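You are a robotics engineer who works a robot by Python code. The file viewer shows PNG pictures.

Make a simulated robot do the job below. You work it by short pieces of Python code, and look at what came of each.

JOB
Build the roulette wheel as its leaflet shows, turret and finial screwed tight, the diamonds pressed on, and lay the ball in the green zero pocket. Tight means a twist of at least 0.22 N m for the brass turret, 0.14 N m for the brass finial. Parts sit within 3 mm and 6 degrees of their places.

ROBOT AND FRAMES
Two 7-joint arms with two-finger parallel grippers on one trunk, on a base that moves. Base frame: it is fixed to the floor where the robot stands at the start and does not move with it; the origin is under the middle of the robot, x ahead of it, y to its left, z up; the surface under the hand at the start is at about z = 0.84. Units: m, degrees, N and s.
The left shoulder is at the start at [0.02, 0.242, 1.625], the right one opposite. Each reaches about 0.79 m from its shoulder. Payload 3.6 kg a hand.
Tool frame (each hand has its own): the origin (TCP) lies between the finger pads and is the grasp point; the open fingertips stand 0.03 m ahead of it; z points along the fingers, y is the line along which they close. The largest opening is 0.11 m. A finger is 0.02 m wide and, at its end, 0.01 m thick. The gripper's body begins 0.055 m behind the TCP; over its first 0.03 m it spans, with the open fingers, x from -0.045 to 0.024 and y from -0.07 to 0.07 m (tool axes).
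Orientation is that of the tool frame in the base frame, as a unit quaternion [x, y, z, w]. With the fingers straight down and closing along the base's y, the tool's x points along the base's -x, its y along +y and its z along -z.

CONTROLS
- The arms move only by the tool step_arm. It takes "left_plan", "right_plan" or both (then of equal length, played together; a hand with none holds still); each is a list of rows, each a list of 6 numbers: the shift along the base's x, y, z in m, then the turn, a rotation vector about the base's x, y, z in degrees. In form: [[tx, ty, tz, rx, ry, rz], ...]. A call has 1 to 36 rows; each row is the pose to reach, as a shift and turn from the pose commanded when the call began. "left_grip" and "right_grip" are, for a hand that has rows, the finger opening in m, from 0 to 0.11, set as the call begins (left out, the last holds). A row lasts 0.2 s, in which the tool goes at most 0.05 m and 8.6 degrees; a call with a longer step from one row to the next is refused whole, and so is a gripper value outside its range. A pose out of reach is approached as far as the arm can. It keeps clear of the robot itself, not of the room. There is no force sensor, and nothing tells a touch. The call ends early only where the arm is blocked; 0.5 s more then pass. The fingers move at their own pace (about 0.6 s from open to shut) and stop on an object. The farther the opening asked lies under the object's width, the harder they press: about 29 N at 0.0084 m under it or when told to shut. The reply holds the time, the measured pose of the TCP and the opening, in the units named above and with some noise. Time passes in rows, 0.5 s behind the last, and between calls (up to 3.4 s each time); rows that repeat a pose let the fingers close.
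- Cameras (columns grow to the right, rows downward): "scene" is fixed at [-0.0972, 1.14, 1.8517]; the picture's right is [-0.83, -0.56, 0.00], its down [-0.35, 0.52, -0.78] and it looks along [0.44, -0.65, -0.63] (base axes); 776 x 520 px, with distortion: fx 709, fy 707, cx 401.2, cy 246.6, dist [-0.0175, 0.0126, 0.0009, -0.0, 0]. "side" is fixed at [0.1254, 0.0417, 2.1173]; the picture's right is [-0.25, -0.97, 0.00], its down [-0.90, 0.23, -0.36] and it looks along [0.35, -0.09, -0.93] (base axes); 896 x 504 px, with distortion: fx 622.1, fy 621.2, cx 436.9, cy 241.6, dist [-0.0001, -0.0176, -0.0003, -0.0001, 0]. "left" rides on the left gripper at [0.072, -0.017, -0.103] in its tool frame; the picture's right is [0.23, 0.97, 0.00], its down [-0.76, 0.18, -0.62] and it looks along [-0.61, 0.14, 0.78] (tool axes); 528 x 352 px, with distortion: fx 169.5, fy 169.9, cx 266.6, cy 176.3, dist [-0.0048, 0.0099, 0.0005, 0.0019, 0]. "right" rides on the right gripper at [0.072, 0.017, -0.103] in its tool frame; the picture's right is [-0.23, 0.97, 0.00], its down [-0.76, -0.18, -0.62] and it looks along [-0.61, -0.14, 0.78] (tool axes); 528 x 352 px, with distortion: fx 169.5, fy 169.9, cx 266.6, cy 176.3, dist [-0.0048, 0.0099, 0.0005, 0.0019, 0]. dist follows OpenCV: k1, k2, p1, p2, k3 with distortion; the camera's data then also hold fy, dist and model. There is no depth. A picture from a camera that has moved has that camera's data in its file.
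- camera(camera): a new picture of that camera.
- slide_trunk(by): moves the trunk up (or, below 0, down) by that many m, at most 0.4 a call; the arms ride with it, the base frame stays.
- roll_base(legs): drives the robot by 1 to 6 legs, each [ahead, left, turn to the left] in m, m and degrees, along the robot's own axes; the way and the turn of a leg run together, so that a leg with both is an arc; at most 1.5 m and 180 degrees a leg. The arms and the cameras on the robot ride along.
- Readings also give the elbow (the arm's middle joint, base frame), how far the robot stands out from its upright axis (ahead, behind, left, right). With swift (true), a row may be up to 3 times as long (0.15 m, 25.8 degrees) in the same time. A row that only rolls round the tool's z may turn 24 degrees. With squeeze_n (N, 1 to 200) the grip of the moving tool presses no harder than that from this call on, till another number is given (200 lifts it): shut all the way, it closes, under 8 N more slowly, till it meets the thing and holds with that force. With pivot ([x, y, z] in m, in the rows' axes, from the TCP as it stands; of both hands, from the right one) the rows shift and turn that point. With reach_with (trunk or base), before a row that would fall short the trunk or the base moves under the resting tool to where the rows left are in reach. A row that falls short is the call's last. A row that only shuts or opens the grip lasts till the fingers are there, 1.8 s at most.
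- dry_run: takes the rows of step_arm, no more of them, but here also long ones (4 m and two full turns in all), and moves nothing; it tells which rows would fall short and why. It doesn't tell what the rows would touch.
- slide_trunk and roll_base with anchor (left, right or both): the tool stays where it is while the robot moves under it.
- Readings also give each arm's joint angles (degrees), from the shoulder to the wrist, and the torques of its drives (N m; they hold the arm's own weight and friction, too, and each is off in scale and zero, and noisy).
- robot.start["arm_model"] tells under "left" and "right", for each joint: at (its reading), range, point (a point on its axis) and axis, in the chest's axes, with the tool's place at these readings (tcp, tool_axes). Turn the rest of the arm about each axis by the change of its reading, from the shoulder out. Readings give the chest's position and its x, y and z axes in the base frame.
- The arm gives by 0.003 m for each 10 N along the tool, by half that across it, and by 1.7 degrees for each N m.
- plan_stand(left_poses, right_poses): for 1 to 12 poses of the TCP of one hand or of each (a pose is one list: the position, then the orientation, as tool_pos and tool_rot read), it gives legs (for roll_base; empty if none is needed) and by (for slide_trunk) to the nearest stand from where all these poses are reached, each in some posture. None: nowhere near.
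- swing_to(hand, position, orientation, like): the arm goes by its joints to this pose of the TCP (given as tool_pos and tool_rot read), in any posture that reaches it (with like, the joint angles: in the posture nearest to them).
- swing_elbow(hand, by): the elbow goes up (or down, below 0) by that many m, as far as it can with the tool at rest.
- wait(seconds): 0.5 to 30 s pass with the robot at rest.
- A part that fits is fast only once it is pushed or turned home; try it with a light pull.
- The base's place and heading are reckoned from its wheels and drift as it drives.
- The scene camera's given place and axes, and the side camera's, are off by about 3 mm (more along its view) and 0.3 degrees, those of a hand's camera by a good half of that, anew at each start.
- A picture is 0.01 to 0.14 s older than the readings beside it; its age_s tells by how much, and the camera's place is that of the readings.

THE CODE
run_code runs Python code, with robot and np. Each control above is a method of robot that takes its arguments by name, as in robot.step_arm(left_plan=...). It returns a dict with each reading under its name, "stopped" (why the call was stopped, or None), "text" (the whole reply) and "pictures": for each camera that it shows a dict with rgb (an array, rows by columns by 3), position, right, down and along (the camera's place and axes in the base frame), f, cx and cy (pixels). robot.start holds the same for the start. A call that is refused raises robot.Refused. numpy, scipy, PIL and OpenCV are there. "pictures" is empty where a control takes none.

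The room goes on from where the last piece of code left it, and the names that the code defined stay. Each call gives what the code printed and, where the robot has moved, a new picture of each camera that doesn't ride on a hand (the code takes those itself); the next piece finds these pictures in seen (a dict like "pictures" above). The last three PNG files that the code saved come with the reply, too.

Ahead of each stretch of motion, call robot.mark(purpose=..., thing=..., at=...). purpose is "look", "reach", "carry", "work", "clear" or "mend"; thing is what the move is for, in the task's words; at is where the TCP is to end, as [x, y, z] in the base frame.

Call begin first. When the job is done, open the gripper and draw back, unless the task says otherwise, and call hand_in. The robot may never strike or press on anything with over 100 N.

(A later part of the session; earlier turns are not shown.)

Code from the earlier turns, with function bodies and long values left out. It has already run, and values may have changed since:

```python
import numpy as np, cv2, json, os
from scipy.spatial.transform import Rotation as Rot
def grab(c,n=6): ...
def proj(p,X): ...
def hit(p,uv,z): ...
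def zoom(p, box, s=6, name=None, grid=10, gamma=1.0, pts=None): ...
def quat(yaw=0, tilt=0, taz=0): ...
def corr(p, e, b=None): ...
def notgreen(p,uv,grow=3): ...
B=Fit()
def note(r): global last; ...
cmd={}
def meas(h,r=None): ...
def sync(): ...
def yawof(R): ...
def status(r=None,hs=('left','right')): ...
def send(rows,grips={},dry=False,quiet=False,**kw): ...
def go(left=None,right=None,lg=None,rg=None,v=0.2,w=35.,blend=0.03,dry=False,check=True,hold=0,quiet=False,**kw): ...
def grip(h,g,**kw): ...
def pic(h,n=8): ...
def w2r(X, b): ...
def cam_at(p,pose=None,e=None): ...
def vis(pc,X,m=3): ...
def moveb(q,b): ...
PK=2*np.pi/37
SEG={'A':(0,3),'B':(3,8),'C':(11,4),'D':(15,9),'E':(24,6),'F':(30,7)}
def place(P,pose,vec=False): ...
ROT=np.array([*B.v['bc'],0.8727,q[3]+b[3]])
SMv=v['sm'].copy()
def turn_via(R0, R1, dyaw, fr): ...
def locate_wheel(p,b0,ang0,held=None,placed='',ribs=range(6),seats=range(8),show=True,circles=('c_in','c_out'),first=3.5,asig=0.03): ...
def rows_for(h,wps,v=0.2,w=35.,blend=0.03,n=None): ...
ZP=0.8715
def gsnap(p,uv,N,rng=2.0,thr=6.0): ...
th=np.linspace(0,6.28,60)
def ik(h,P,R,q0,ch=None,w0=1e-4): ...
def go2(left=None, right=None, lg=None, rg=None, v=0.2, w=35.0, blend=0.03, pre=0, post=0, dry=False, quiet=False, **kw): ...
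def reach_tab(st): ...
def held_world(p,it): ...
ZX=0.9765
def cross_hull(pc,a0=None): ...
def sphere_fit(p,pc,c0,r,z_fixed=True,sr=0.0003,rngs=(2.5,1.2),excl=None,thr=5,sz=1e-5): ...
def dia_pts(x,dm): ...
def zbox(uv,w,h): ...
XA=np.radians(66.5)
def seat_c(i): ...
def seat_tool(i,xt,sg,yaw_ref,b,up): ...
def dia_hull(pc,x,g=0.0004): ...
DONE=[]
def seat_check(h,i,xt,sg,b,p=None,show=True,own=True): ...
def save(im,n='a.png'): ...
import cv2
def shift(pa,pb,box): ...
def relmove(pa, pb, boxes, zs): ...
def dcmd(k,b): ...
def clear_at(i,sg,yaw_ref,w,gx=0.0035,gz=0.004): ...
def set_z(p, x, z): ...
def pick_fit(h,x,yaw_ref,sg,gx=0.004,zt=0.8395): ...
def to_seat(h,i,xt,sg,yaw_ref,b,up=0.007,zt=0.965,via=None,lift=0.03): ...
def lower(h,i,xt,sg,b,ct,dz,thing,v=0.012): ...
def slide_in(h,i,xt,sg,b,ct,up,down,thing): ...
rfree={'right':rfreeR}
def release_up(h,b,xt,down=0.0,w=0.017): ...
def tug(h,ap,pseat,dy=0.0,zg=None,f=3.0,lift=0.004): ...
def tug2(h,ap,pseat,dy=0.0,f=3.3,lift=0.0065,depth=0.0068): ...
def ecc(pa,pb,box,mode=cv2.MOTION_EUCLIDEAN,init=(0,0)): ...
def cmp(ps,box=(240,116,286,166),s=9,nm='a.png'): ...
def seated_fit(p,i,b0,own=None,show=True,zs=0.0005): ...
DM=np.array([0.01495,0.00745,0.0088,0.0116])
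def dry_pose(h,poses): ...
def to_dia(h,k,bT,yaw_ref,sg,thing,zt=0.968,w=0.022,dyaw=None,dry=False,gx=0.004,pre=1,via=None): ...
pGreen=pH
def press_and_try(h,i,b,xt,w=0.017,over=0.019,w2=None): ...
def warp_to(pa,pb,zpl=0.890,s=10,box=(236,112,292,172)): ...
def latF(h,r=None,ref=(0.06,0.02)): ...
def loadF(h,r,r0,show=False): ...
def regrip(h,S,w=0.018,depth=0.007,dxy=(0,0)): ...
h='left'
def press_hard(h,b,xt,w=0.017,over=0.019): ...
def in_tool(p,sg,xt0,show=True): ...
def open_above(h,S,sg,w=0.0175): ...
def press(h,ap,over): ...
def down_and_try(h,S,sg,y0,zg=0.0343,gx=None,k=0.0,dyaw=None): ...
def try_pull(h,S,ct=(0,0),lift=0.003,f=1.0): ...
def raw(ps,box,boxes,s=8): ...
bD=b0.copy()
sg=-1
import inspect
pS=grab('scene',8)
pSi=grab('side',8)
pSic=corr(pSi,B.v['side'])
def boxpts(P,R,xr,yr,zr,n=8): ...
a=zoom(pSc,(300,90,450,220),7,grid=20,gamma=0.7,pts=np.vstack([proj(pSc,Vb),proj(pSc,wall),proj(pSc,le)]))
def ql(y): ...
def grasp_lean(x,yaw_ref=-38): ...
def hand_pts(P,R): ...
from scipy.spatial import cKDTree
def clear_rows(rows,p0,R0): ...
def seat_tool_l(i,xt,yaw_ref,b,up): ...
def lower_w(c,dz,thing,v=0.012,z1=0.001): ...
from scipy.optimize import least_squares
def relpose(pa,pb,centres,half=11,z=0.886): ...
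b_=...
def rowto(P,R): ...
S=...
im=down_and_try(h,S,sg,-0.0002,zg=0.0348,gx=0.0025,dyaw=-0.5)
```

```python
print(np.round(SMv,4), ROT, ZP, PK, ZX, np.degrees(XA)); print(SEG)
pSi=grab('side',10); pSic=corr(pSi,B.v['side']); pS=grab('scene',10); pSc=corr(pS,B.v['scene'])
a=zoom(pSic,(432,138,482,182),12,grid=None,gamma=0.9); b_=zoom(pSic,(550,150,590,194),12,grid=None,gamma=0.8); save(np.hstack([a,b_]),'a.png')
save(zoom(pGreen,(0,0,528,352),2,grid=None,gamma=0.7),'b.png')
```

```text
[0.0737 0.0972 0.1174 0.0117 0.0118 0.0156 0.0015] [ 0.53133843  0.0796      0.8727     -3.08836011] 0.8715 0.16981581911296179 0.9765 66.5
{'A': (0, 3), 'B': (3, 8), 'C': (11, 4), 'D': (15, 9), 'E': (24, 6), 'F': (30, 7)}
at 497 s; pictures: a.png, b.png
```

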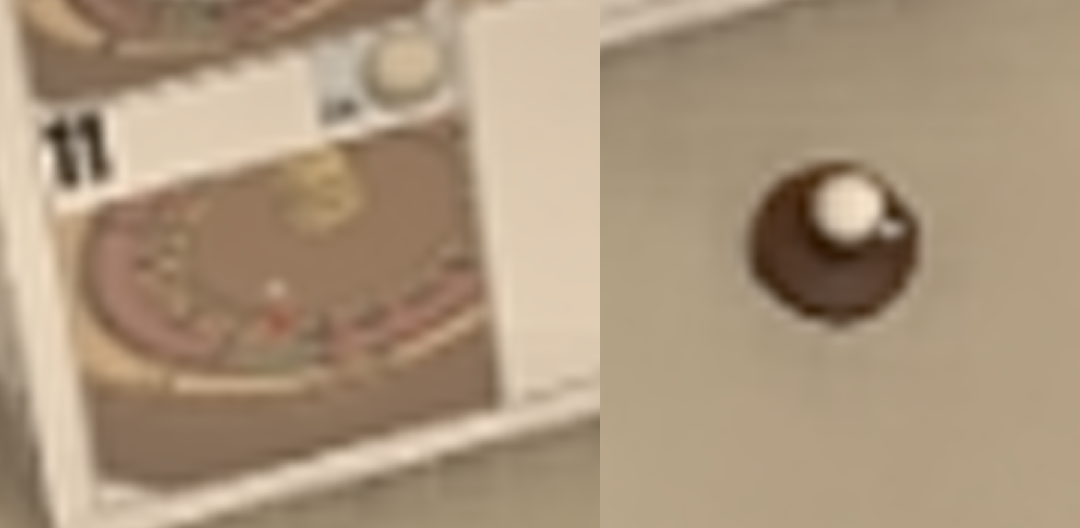

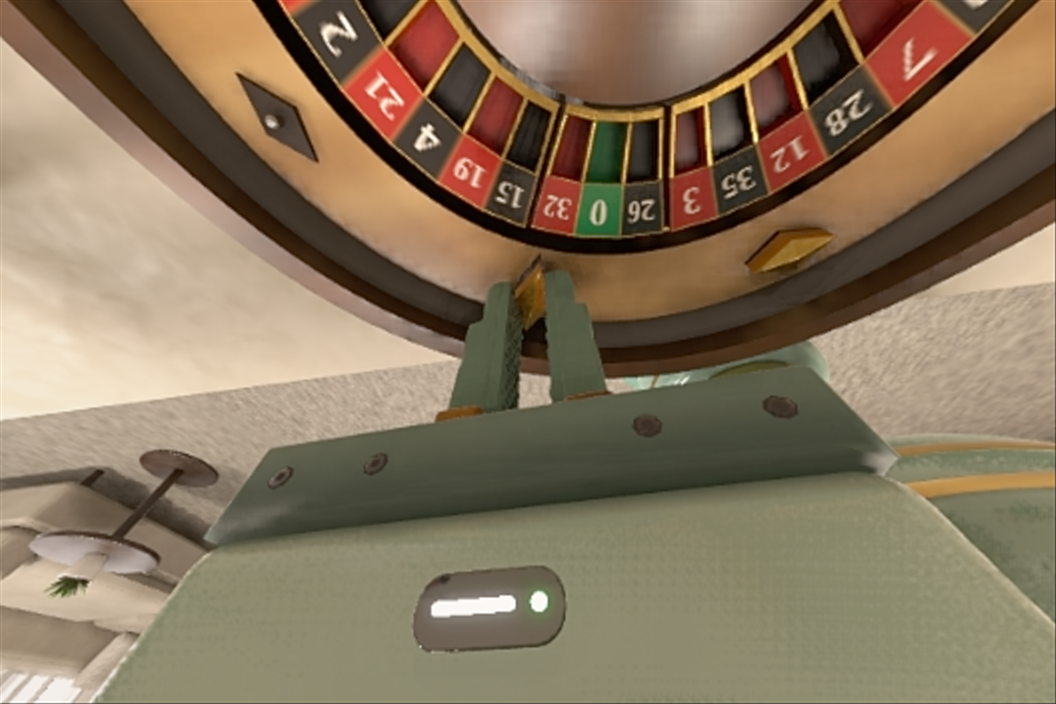

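```python
BALL=np.array([0.7031,-0.4197,0.857]); aG=np.degrees(-3.0910-1.5*PK)%360; print(aG)
def pocket(r=0.088,z=0.888,a=None):
    a=np.radians(aG if a is None else a); return np.array([ROT[0]+r*np.cos(a),ROT[1]+r*np.sin(a),z])
BT=np.array([0.002,0,0.027])
yG=aG-180
for dz in (0,0.06,0.1,0.14,0.18):
    print('--- trunk +',dz)
    for th_,yb in((15,-20),(15,-45),(0,-30)):
        Rb=quat(yb,th_,yb); Pb=BALL-Rb.apply(BT)-[0,0,dz]
        print(' ball',th_,yb,dry_pose(h,[(np.array([0.68,-0.1,1.0-dz]),quat(-60)),(Pb+[-0.02,0,0.06],Rb),(Pb,Rb)])[:160])
    Rg=quat(yG,15,yG); Pg=pocket()-Rg.apply(BT)-[0,0,dz]
    print(' green',dry_pose(h,[(np.array([0.6,-0.15,1.0-dz]),quat(-30)),(np.array([0.43,-0.05,0.97-dz]),Rg),(Pg+[0,0,0.04],Rg),(Pg,Rg)])[:300])
```

```text
168.30415093046793
--- trunk + 0
 ball 15 -20 every row is in reach
 ball 15 -45 every row is in reach
 ball 0 -30 every row is in reach
 green left hand would fall short: row 1, 2, 3, 4 (row 1: joint 2, 4, 5 at its end (1 is at the shoulder); short by 0.057 m and 12.0 degrees; another posture of the arm reaches the last pose; with reach_with the robot looks for a place from which the rows are in reach)
--- trunk + 0.06
 ball 15 -20 every row is in reach
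 ball 15 -45 every row is in reach
 ball 0 -30 every row is in reach
 green left hand would fall short: row 2, 3, 4 (row 2: joint 4 at its end (1 is at the shoulder); short by 0.172 m and 21.0 degrees; another posture of the arm reaches the last pose; with reach_with the robot looks for a place from which the rows are in reach)
--- trunk + 0.1
 ball 15 -20 every row is in reach
 ball 15 -45 every row is in reach
 ball 0 -30 every row is in reach
 green left hand would fall short: row 2, 3 (row 2: joint 4 at its end (1 is at the shoulder); short by 0.106 m and 13.0 degrees; another posture of the arm reaches the last pose; with reach_with the robot looks for a place from which the rows are in reach)
--- trunk + 0.14
 ball 15 -20 every row is in reach
 ball 15 -45 every row is in reach
 ball 0 -30 every row is in reach
 green every row is in reach
--- trunk + 0.18
 ball 15 -20 every row is in reach
 ball 15 -45 every row is in reach
 ball 0 -30 every row is in reach
 green every row is in reach
at 497 s; pictures: scene, side
```

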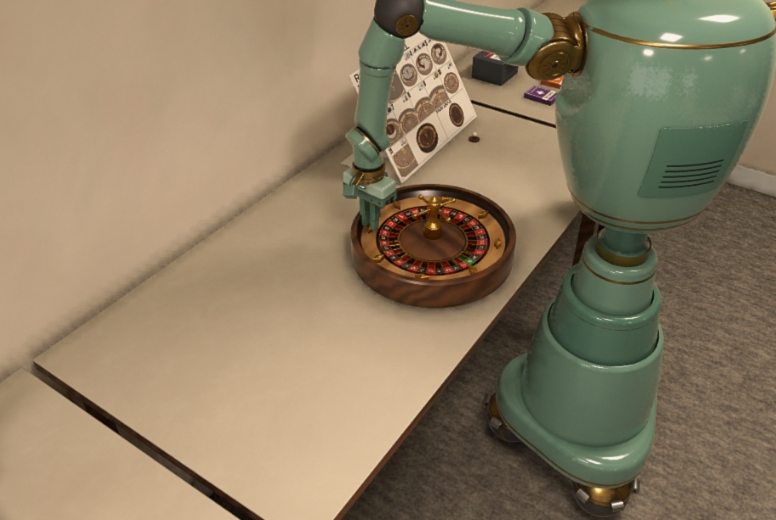

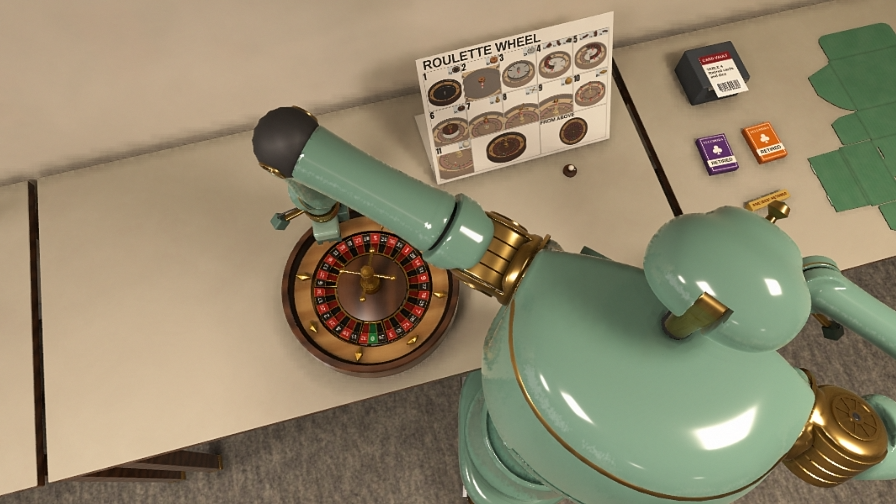

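```python
BT=np.array([0.002,0,0.0268]); Rb=quat(-35); cB=w2r(BALL,bD); gB=cB-Rb.apply(BT); hv=gB+[0,0,0.022]
p0,R0=cmd[h]; dy=yawof(Rb)-yawof(R0)
W3=[(p0+[0,0,0.016],R0),(p0+[0.003,-0.008,0.04],turn_via(R0,Rb,dy,0.05)),(np.array([0.685,-0.08,0.972]),turn_via(R0,Rb,dy,0.45)),(np.array([hv[0]-0.005,hv[1]+0.04,hv[2]+0.035]),turn_via(R0,Rb,dy,0.97)),(hv+[0,0,0.012],Rb),(hv,Rb)]
r=go2(**{h:W3},v=0.2,w=35,blend=0.02,pre=1,dry=True)
if 'every row' in r['text']:
    robot.mark(purpose='reach',thing='ball',at=gB.round(4).tolist())
    go2(**{h:W3,'lg':0.018},v=0.2,w=35,blend=0.02,pre=1,squeeze_n=200)
    pB=pic(h,12); pc=cam_at(pB); uv=proj(pc,cB[None])[0]
    save(zoom(pB,zbox(uv,34,32),10,grid=10,gamma=0.8,pts=uv[None]),'a.png'); save(zoom(pB,(0,0,528,352),2,grid=None),'b.png')
```

```text
dry: 17 every row is in reach
left pos [ 0.703  -0.4184  0.9072] yaw -34.9 err mm [0.  2.  1.4] deg [ 0.37 -0.36  0.09] w 0.018 
   q [46.6, 33.5, -53.5, 85.2, 88.0, -112.0, 85.3] elbow [0.6474, -0.138, 1.109] 
   tq [11.74, 2.97, 5.51, 3.55, -0.09, 0.14, 0.1]
t 501.7 stopped None ["left joints allow a turn about the tool's z of: [250.0, -80.0]"] chest [0.2146, -0.2589, 1.298]
at 502 s; pictures: scene, side, a.png, b.png
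```

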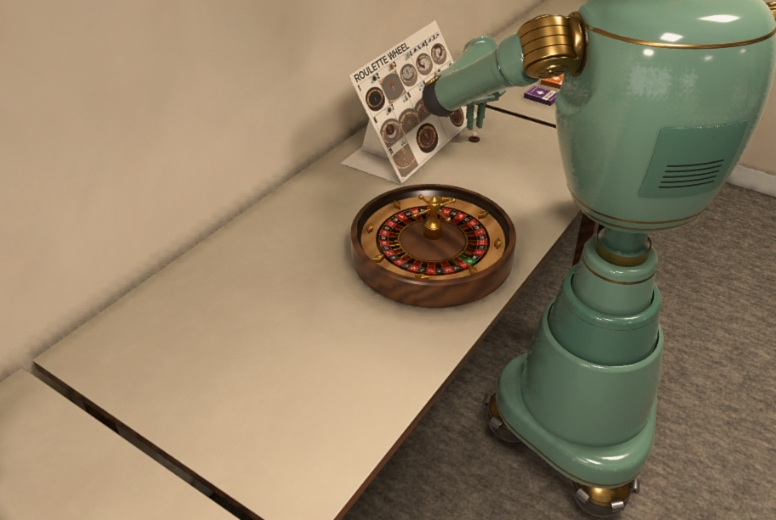

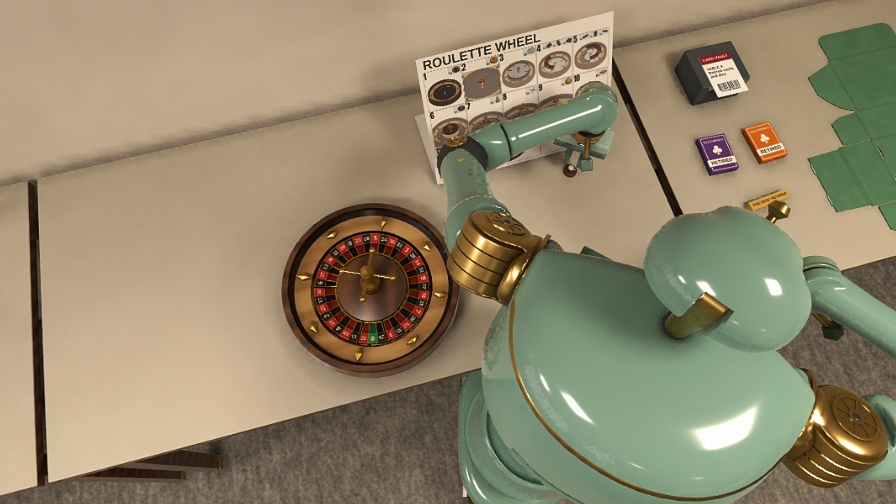

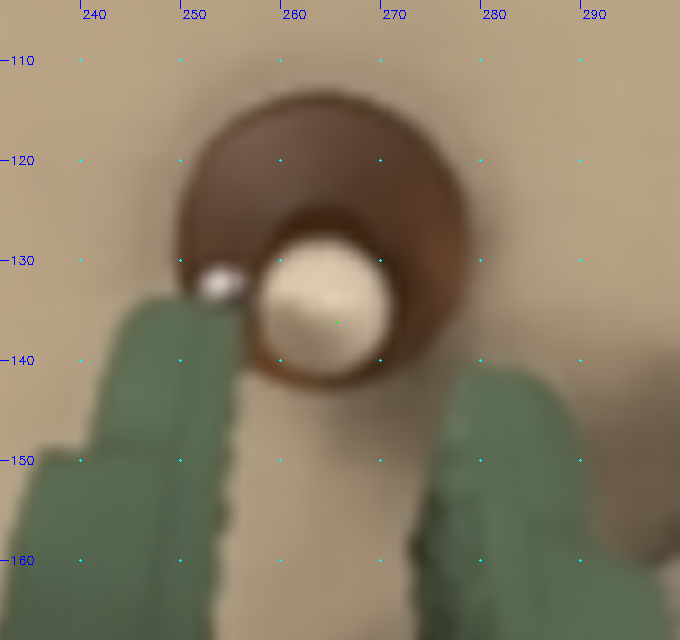

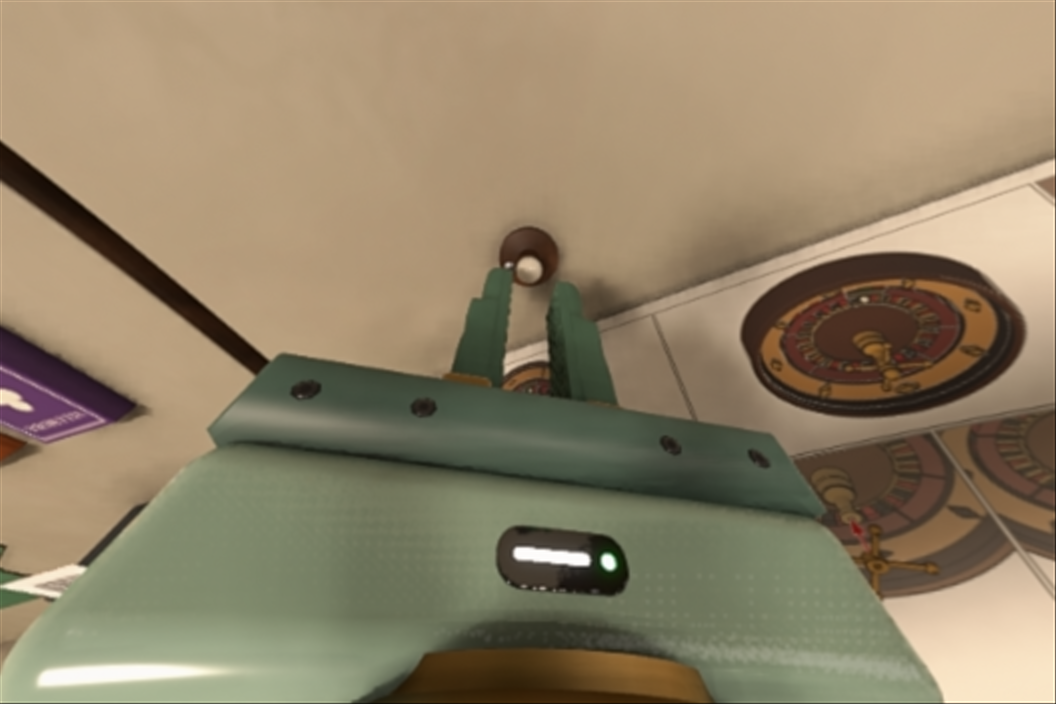

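```python
pcm=cam_at(pB,pB['tool'])
F=sphere_fit(pB,pcm,hit(pcm,np.array([[264.5,134.6]]),0.857)[0],0.00625,sr=0.001); print(F.v,F.rms,len(F.uv)); cBm=F.v['c']; rB=F.v['r'][0]
# the foot's outline
t=np.linspace(0,2*np.pi,60,endpoint=False); c0=np.array([264.4,128.1]); N=np.c_[np.cos(t),np.sin(t)]
u2,ok=gsnap(pB,c0+N*14.7,N,2.0,5)
for d in(-1.5,0,2): ok&=notgreen(pB,u2+d*N)
U=u2[ok]
def footres(w,U=U):
    cx,cy,r,hh=w; A=hit(pcm,U,0.8395); Bq=hit(pcm,U,0.8395+hh); c=np.array([cx,cy]); d=Bq[:,:2]-A[:,:2]
    s=np.clip(((c-A[:,:2])*d).sum(1)/((d*d).sum(1)+1e-12),0,1); return (np.linalg.norm(A[:,:2]+d*s[:,None]-c,axis=1)-r)*1000
s=least_squares(footres,[0.703,-0.419,0.015,0.003],x_scale=0.001); print(s.x.round(4),np.sqrt(np.mean(s.fun**2)))
for z in (0.852,0.854,0.856,0.858,0.86): print(z,hit(pcm,proj(pcm,cBm[None]),z)[0].round(4))
pS=grab('scene',12); pSc=corr(pS,B.v['scene'])
Pm,Rm=meas(h); tips=Pm+Rm.apply([[x,y,0.03] for x in(-0.0094,0.0094) for y in(-0.019,-0.009,0.009,0.019)])
save(np.hstack([zoom(pSc,(458,112,492,148),16,grid=None,gamma=0.8,pts=np.vstack([proj(pSc,tips),proj(pSc,BALL[None]),proj(pSc,cBm[None])])),zoom(pB,(246,110,282,146),16,grid=None,gamma=0.6,pts=np.vstack([F.uv,U]))]),'a.png')
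```

```text
{'c': array([ 0.70043544, -0.41781951,  0.857     ]), 'r': array([0.00629844])} 0.2505947868543361 39
[ 0.7008 -0.418   0.0159  0.0021] 0.506062112340887
0.852 [ 0.7026 -0.4187  0.852 ]
0.854 [ 0.7017 -0.4184  0.854 ]
0.856 [ 0.7009 -0.418   0.856 ]
0.858 [ 0.7    -0.4176  0.858 ]
0.86 [ 0.6991 -0.4173  0.86  ]
at 502 s; pictures: a.png
```

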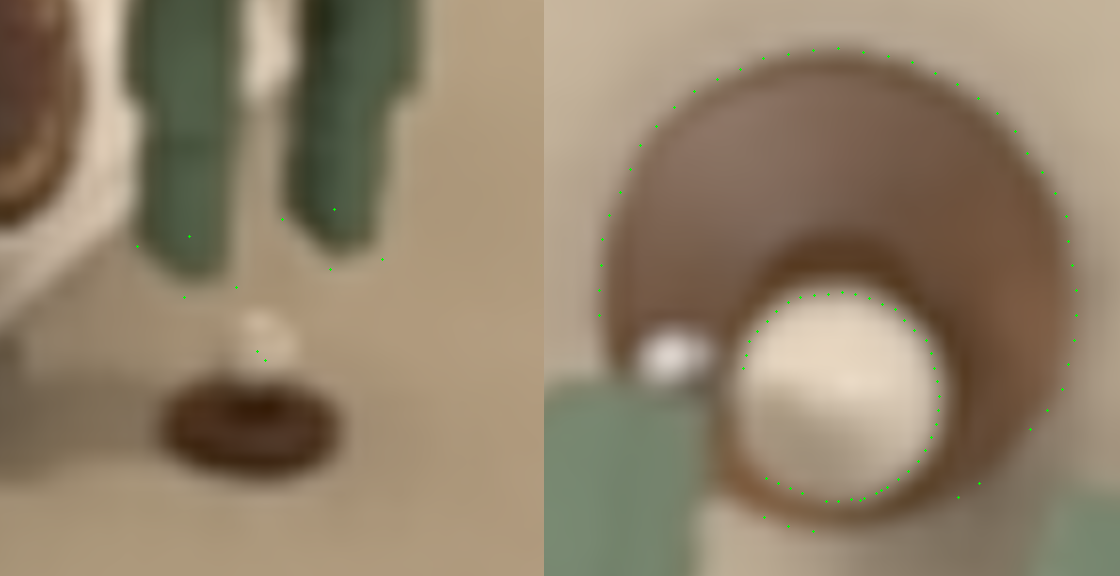

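```python
cBm=np.array([0.7007,-0.4179,0.8565]); p0,R0=cmd[h]; Pm,Rm=meas(h)
inT=Rm.inv().apply(cBm-Pm); print('ball in tool now',(inT*1000).round(2))
g=p0+R0.apply(inT-BT)+[0,0,0.0006]
go(**{h:[(np.r_[g[:2],p0[2]-0.008],R0),(g,R0)]},v=0.035,blend=0.003,hold=1)
def ball_in(p,z,name='a.png'):
    pcm=cam_at(p,p['tool']); P,R=p['tool']; uv=proj(pcm,(P+R.apply(BT))[None])
    # brightest blob near the expected place
    u,v=uv[0]; G=p['rgbf'].min(2); sub=cv2.GaussianBlur(G.astype(np.float32),(0,0),3)[int(v)-6:int(v)+7,int(u)-6:int(u)+7]; dv,du=np.unravel_index(sub.argmax(),sub.shape)
    F=sphere_fit(p,pcm,hit(pcm,uv,z)[0],0.0063,sr=0.0002,rngs=(3,2,1.2)); it=R.inv().apply(F.v['c']-P)
    print('ball in tool',(it*1000).round(2),'r %.2f rms %.2f n %d'%(F.v['r'][0]*1000,F.rms,len(F.uv)))
    save(zoom(p,zbox(uv[0],26,26),12,grid=10,gamma=0.7,pts=F.uv),name); return it,F
pB2=pic(h,12); itB,F=ball_in(pB2,0.8565)
```

```text
ball in tool now [ 2.24 -1.35 50.69]
left pos [ 0.6999 -0.4221  0.8846] yaw -34.9 err mm [-2.1 -0.7  2.1] deg [ 0.26 -0.32  0.09] w 0.018 
   q [45.0, 31.9, -53.8, 82.2, 84.2, -108.1, 82.2] elbow [0.64, -0.1395, 1.1002] 
   tq [11.94, 2.68, 5.35, 3.88, -0.05, 0.07, 0.16]
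t 503.2 stopped None ["left joints allow a turn about the tool's z of: [250.0, -90.0]"] chest [0.2146, -0.2589, 1.298]
ball in tool [ 1.4   1.67 28.11] r 6.33 rms 0.43 n 29
at 503 s; pictures: scene, side, a.png
```

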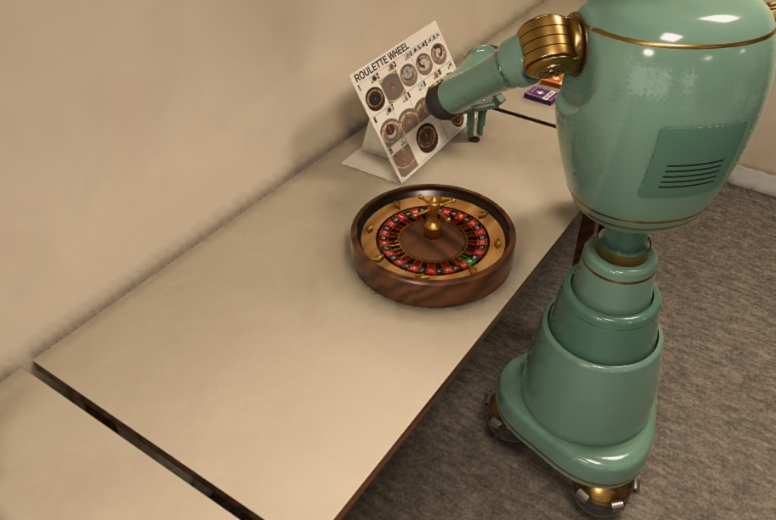

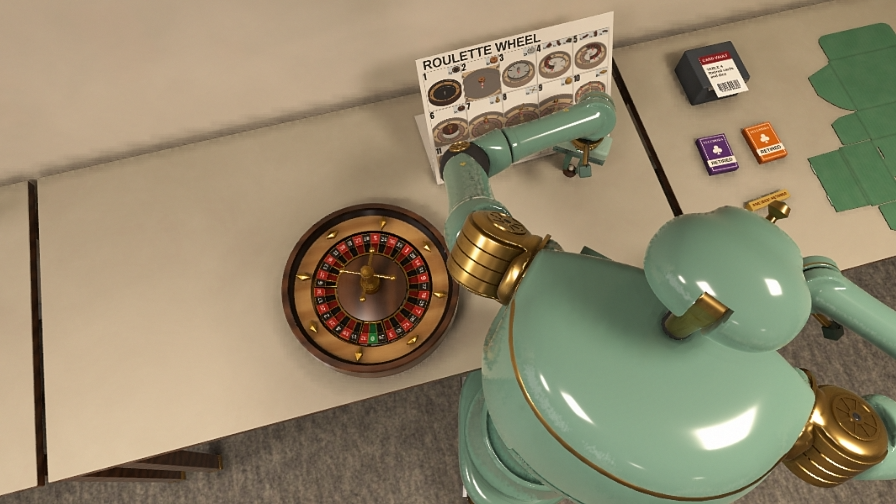

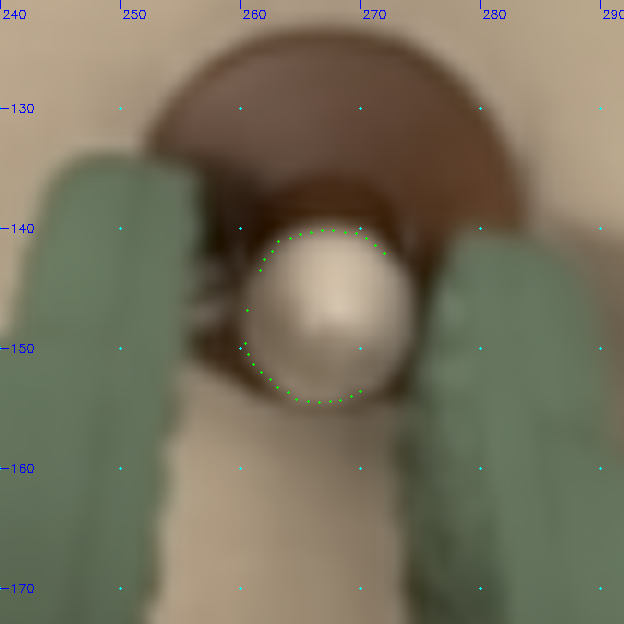

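```python
p0,R0=cmd[h]; c=R0.apply([0,0.0011,0.0018])
send({h:[[*(c*0.6),0,0,0],[*c,0,0,0]]},quiet=True)
pB3=pic(h,12); itB,F=ball_in(pB3,0.8565,'b.png')
if abs(itB[1])<0.0011:
    grip(h,0.0,squeeze_n=10); pB4=pic(h,12); itB,F=ball_in(pB4,0.8565)
```

```text
ball in tool [ 1.35 -1.12 26.09] r 6.50 rms 0.93 n 25
at 504 s; pictures: scene, side, b.png
```

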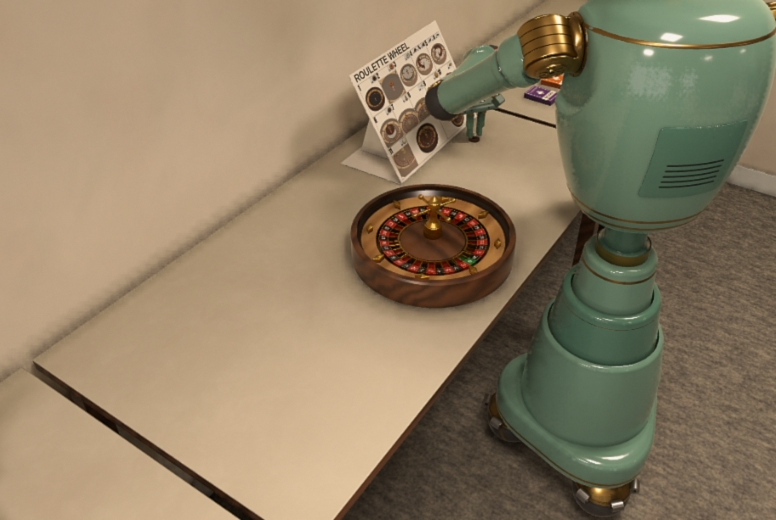

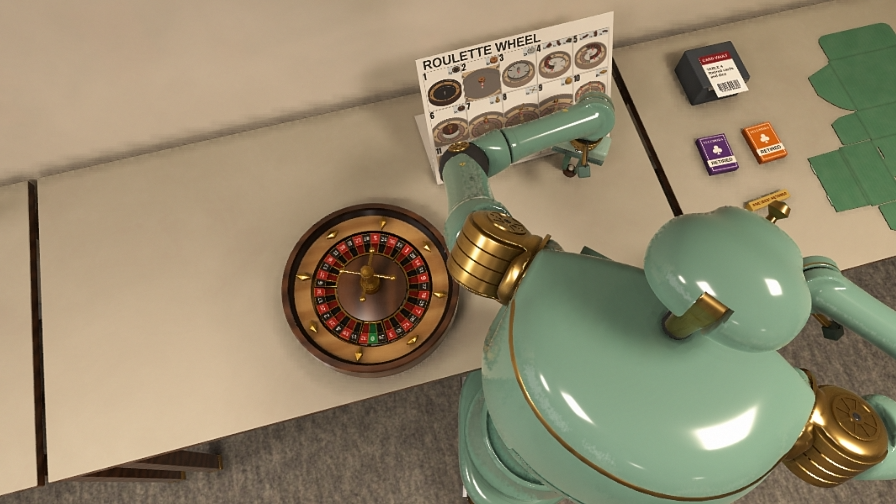

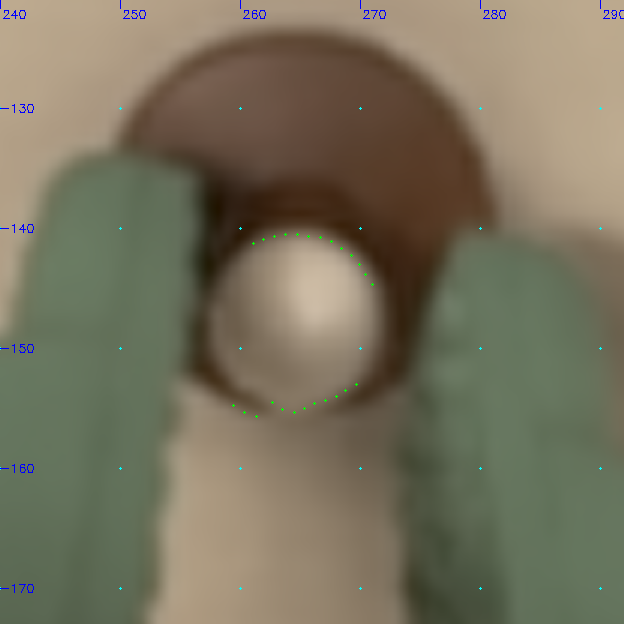

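```python
grip(h,0.0,squeeze_n=10); pB4=pic(h,12); itB,F=ball_in(pB4,0.8565); print(shift(pB3,pB4,(250,120,282,134)))
```

```text
left pos [ 0.7026 -0.4195  0.8821] yaw -34.9 err mm [-0.   1.   1.4] deg [ 0.29 -0.21  0.09] w 0.0111 
   q [44.8, 32.0, -53.7, 81.9, 83.9, -107.7, 81.7] elbow [0.6396, -0.1372, 1.0991] 
   tq [12.14, 1.73, 5.14, 3.2, 0.02, 0.07, 0.15]
t 505.0 stopped None ["left joints allow a turn about the tool's z of: [250.0, -90.0]"] chest [0.2145, -0.259, 1.298]
ball in tool [ 0.83 -0.11 25.6 ] r 6.79 rms 0.82 n 11
[0.57 0.41]
at 505 s; pictures: scene, side, a.png
```

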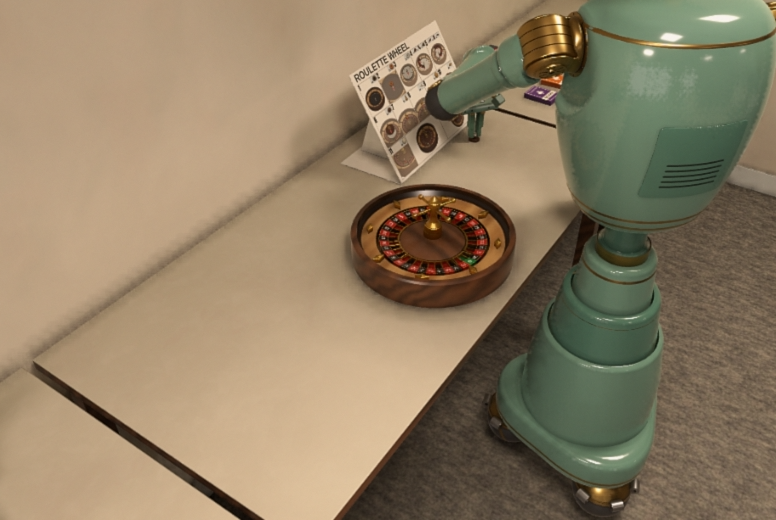

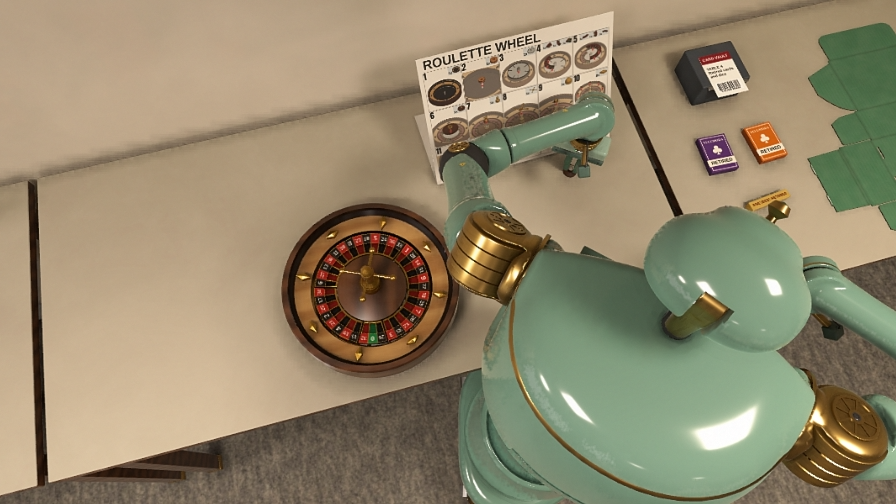

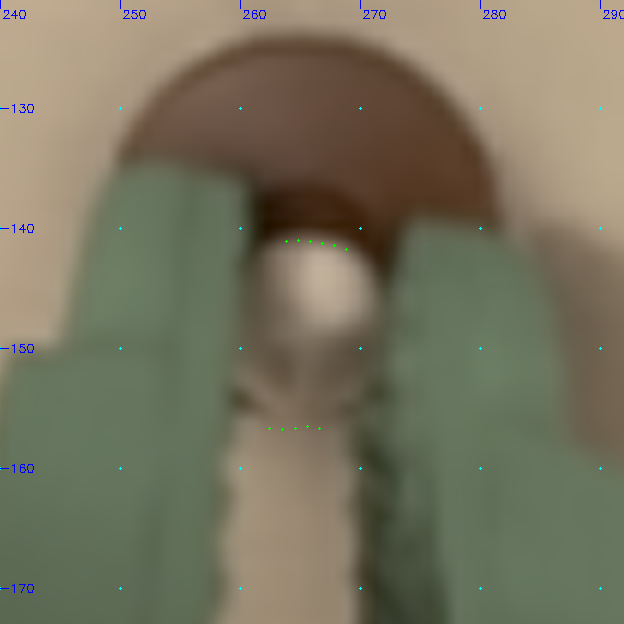

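```python
BT=np.array([0.0013,0,0.0258]); p0,R0=cmd[h]
Rg=quat(yG,15,yG); Pg=pocket(0.088,0.8895)-Rg.apply(BT)
robot.mark(purpose='carry',thing='ball, to the green zero pocket',at=Pg.round(4).tolist())
send({h:[[0,0,0.002,0,0,0],[0,0,0.007,0,0,0],[0,0,0.016,0,0,0],[0,0,0.028,0,0,0]]})
pB5=pic(h,12); uv=proj(cam_at(pB5),(cmd[h][0]+cmd[h][1].apply(BT))[None]); save(zoom(pB5,zbox(uv[0]-[0,8],30,34),10,grid=10,gamma=0.8,pts=uv),'a.png')
```

```text
left pos [ 0.7018 -0.4183  0.9094] yaw -34.9 err mm [-0.8  2.2  0.7] deg [ 0.26 -0.32  0.09] w 0.0111 
   q [46.6, 33.9, -53.7, 86.0, 88.4, -112.2, 85.8] elbow [0.6473, -0.1377, 1.1083] 
   tq [12.4, 2.38, 5.35, 3.04, 0.06, -0.02, 0.16]
t 506.1 stopped None ["left joints allow a turn about the tool's z of: [250.0, -80.0]"] chest [0.2146, -0.2589, 1.298]
at 506 s; pictures: scene, side, a.png
```

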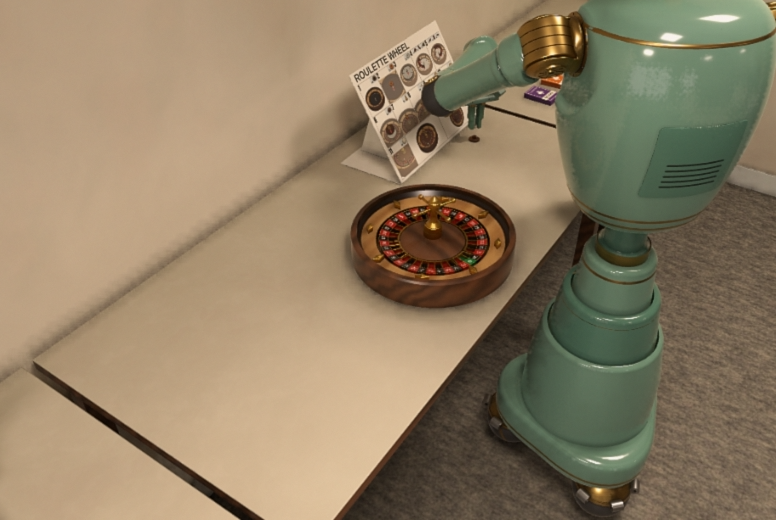

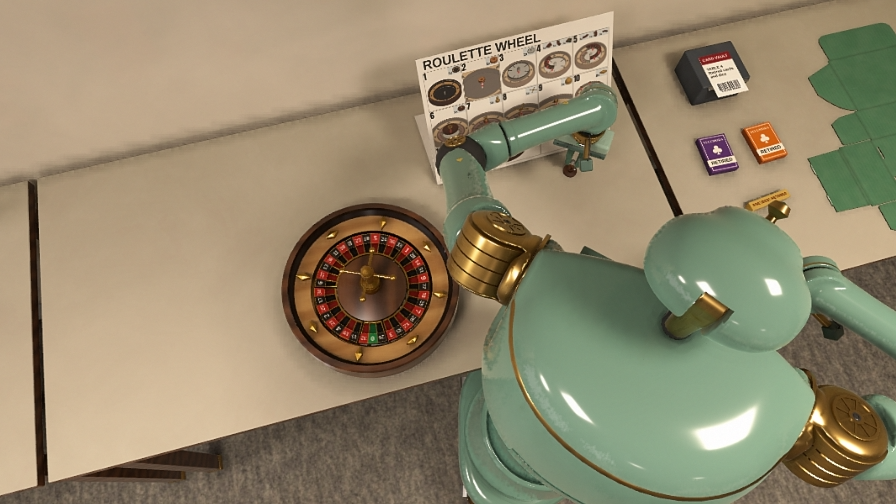

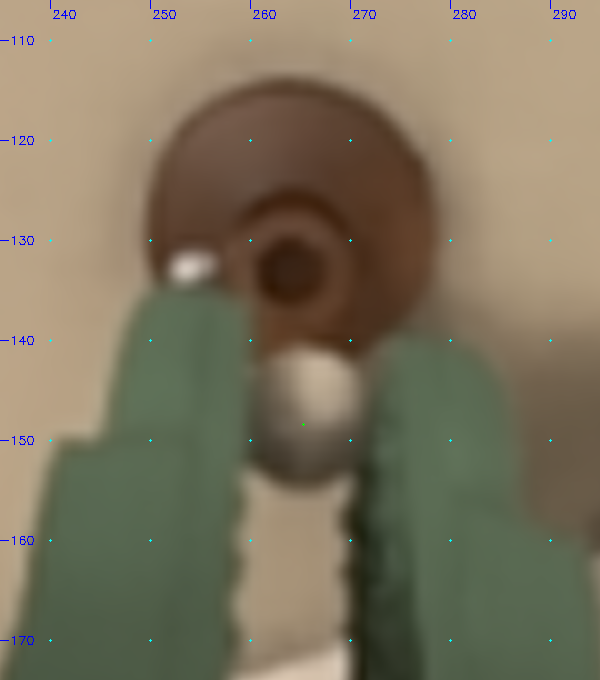

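```python
r=note(robot.slide_trunk(by=0.17)); print(r['stopped']); sync(); status()
p0,R0=cmd[h]; dy=yawof(Rg)-yawof(R0); er=np.array([np.cos(np.radians(aG)),np.sin(np.radians(aG)),0])
hvG=Pg+[0,0,0.016]+er*0.002
W4=[(np.array([0.66,-0.2,1.08]),turn_via(R0,Rg,dy,0.15)),(np.array([0.555,0.04,1.07]),turn_via(R0,Rg,dy,0.55)),(np.r_[hvG[:2]+er[:2]*0.005,1.045],Rg),(np.r_[hvG[:2]+er[:2]*0.004,0.97],Rg),(hvG,Rg)]
for P,R in W4: print(P.round(3))
r=go(**{h:W4},v=0.18,w=30,blend=0.03,dry=True)
```

```text
None
left pos [ 0.7022 -0.4202  1.079 ] yaw -34.9 err mm [0. 0. 0.] deg [0. 0. 0.] w 0.0111 
   q [50.0, 33.1, -61.3, 79.3, 90.1, -106.0, 82.2] elbow [0.6444, -0.1396, 1.2977] 
   tq [13.29, 2.55, 5.81, 2.97, 0.07, -0.02, 0.18]
right pos [ 0.2611 -0.6124  1.146 ] yaw 44.8 err mm [0. 0. 0.] deg [0. 0. 0.] w 0.021 
   q [67.3, 55.5, -91.7, 128.5, 96.7, -98.6, 15.0] elbow [-0.002, -0.7295, 1.3881] 
   tq [10.89, 1.6, 4.87, 2.25, 0.16, -0.06, 0.0]
t 508.8 stopped None [] chest [0.1998, -0.2447, 1.4667]
[ 0.66 -0.2   1.08]
[0.555 0.04  1.07 ]
[0.433 0.1   1.045]
[0.434 0.1   0.97 ]
[0.438 0.099 0.931]
dry: 23 every row is in reach
at 509 s; pictures: scene, side
```

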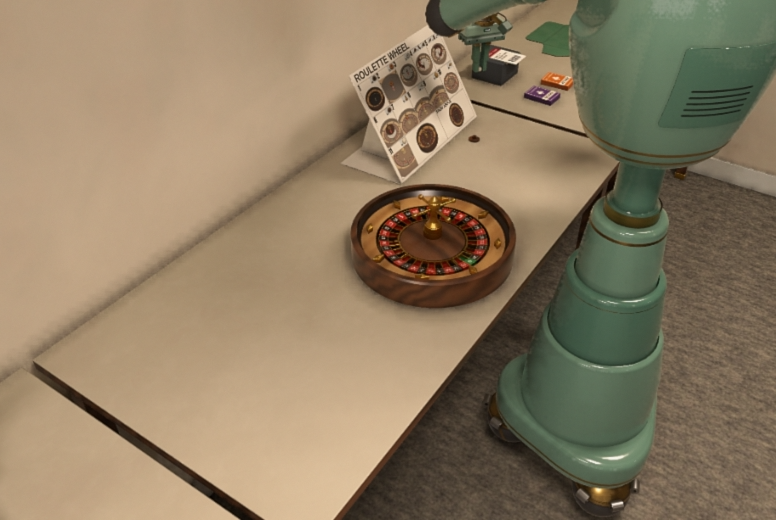

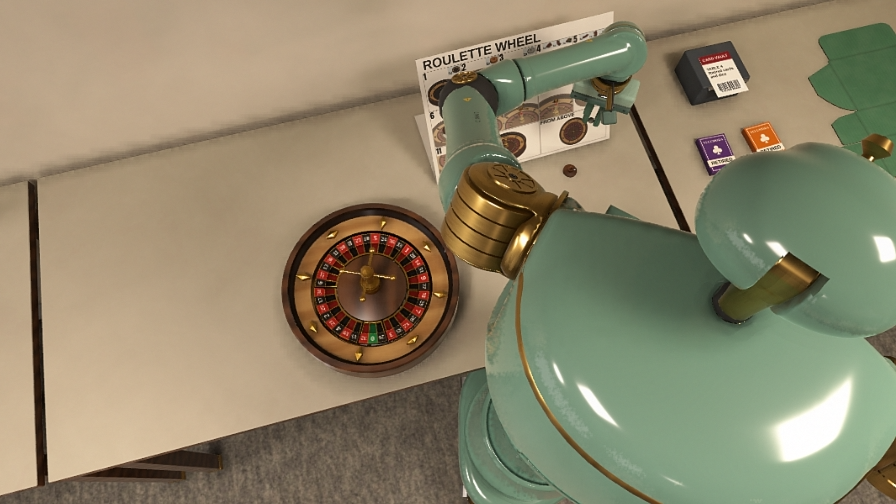

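```python
C0=np.array([ROT[0],ROT[1],0]); OB=[]
for k in range(4):
    u=np.array([np.cos(XA+k*np.pi/2),np.sin(XA+k*np.pi/2),0]); OB+=[C0+u*s+[0,0,0.9707] for s in np.arange(0,0.0501,0.002)]
OB+=[C0+[0,0,z] for z in np.arange(0.9,0.997,0.002)]; TO=cKDTree(np.array(OB))
def body_pts(P,R):
    g=np.array([[x,y,z] for x in np.linspace(-0.045,0.024,15) for y in np.linspace(-0.06,0.06,25) for z in(-0.055,-0.07,-0.085,-0.11)])
    f=np.array([[x,y,z] for x in(-0.01,0.01) for y in(-0.022,0,0.022) for z in np.linspace(0.032,-0.055,12)])
    return P+R.apply(np.vstack([g,f]))
W4=[(np.array([0.66,-0.2,1.08]),turn_via(R0,Rg,dy,0.15)),(np.array([0.555,0.035,1.075]),turn_via(R0,Rg,dy,0.55)),(np.r_[hvG[:2]+er[:2]*0.005,1.05],Rg),(np.r_[hvG[:2]+er[:2]*0.003,0.97],Rg),(hvG,Rg)]
rows=rows_for(h,W4,0.16,30,0.03)
cl=[TO.query(body_pts(p0+r_[:3],Rot.from_rotvec(np.radians(r_[3:]))*R0))[0].min()-0.007 for r_ in rows]; print(np.round(cl,3), 'final',TO.query(body_pts(Pg,Rg))[0].min()-0.007)
if min(cl)>0.008:
    go(**{h:W4},v=0.16,w=30,blend=0.03,hold=1); rfree[h]=last
    pG=pic(h,12); save(zoom(pG,(0,0,528,352),2,grid=None,gamma=0.8),'a.png')
```

```text
[0.447 0.418 0.389 0.36  0.332 0.304 0.274 0.244 0.214 0.185 0.156 0.128
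 0.103 0.082 0.066 0.044 0.033 0.034 0.048 0.047 0.036 0.027 0.034 0.033
 0.023] final 0.010621354870616048
left pos [0.4369 0.1011 0.9322] yaw -11.7 err mm [-1.   2.2  1.4] deg [-0.34 -0.33 -0.04] w 0.0111 
   q [-57.7, -14.9, 43.8, 106.8, 57.9, -51.7, -15.9] elbow [0.1665, 0.0459, 1.2904] 
   tq [-8.13, 0.92, 3.76, 3.46, -0.02, 0.28, 0.14]
t 515.3 stopped None ["left joints allow a turn about the tool's z of: [170.0, -10.0]"] chest [0.1987, -0.2442, 1.4672]
at 515 s; pictures: scene, side, a.png
```

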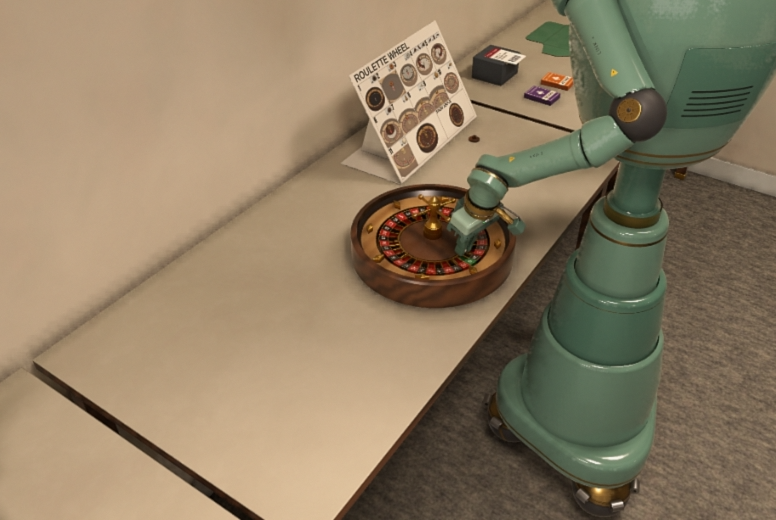

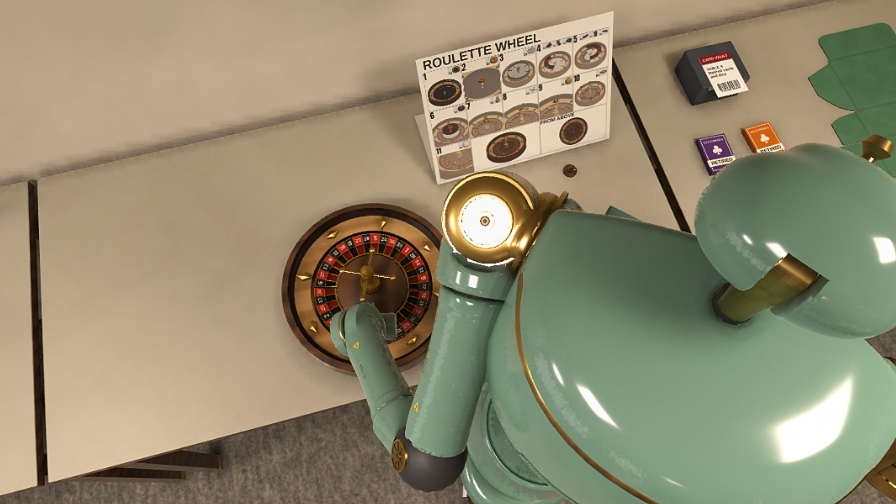

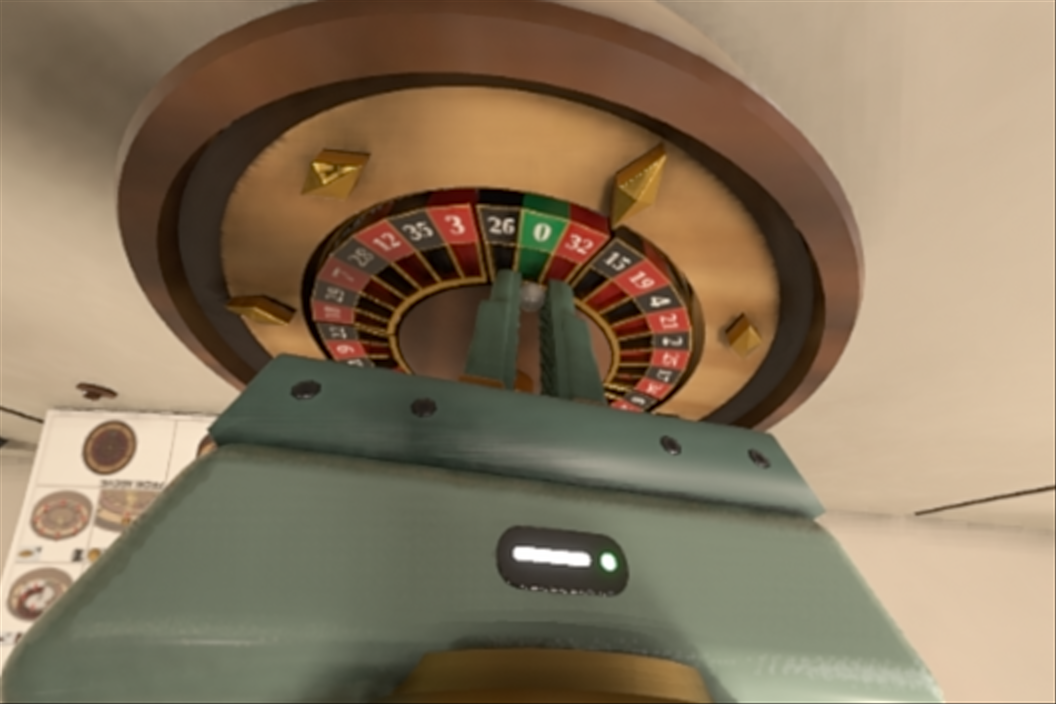

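```python
def green_check(p,b0,name='a.png',ang=None):
    pc0=moveb(cam_at(p),b0); hull=[]
    for j in DONE:
        c,a=seat_c(j); V=dia_pts(np.r_[c,a],DM+[0.002,0.001,0,0.001])
        if vis(pc0,V,-30).all(): hull.append(proj(pc0,V))
    cb=p['cmd'][0]+p['cmd'][1].apply(BT); u=proj(cam_at(p),cb[None])[0]; hull.append(u+9*np.c_[np.cos(th),np.sin(th)])
    b,rq=locate_wheel(p,b0,ROT[3] if ang is None else ang,held=hull,placed='ABCDEF',asig=0.02,show=True,seats=[])
    q=p['sq']['A']; W=held_world(p,BT); a=q[3]-1.5*PK; e_r=np.array([np.cos(a),np.sin(a),0]); e_t=np.array([-e_r[1],e_r[0],0]); d=W-np.r_[q[:2],0]
    low=held_world(p,np.array([0.0094,0,0.03]))
    print('pocket az %.2f  ball r %.2f tang %.2f z %.2f | low corner z %.2f'%(np.degrees(a)%360,d@e_r*1000,d@e_t*1000,W[2]*1000,low[2]*1000))
    pts=[place(np.array([[r*np.cos(-k*PK),r*np.sin(-k*PK),0.0118]]),q)[0] for k in(0,1,2,3) for r in np.linspace(0.0755,0.0972,7)]
    foot=np.r_[W[:2],q[2]+0.0118]; pts.append(foot)
    save(zoom(p,(235,100,300,165),12,grid=10,gamma=0.6,pts=np.vstack([proj(p['cam'],np.array(pts)),u[None]])),name)
    return b,e_r,e_t,d@e_r,d@e_t,W[2]
bG,e_r,e_t,rr,tt,zz=green_check(pG,np.array([-0.001,0.001,0.001,0.002]))
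```

```text
b mm [1.3  0.63 1.44 1.81] sd [0.15 0.16 0.22 4.86] tilt [-0.2 -0.1] rotor -176.79+-0.34 rc [ 0.17 -0.22  0.11] rms 0.58 [47, 16, 0] rib 0
    A off mm [ 0.51 -0.52  0.11] deg 0.05 14
    B off mm [0.14 0.26 0.14] deg -0.19 58
    C off mm [ 0.06 -0.1   0.02] deg -0.01 5
    E off mm [-0.11  0.18 -0.06] deg 0.03 13
    F off mm [ 0.1  -0.69 -0.11] deg -0.18 53
pocket az 168.66  ball r 89.60 tang -1.69 z 906.95 | low corner z 900.78
at 515 s; pictures: a.png
```

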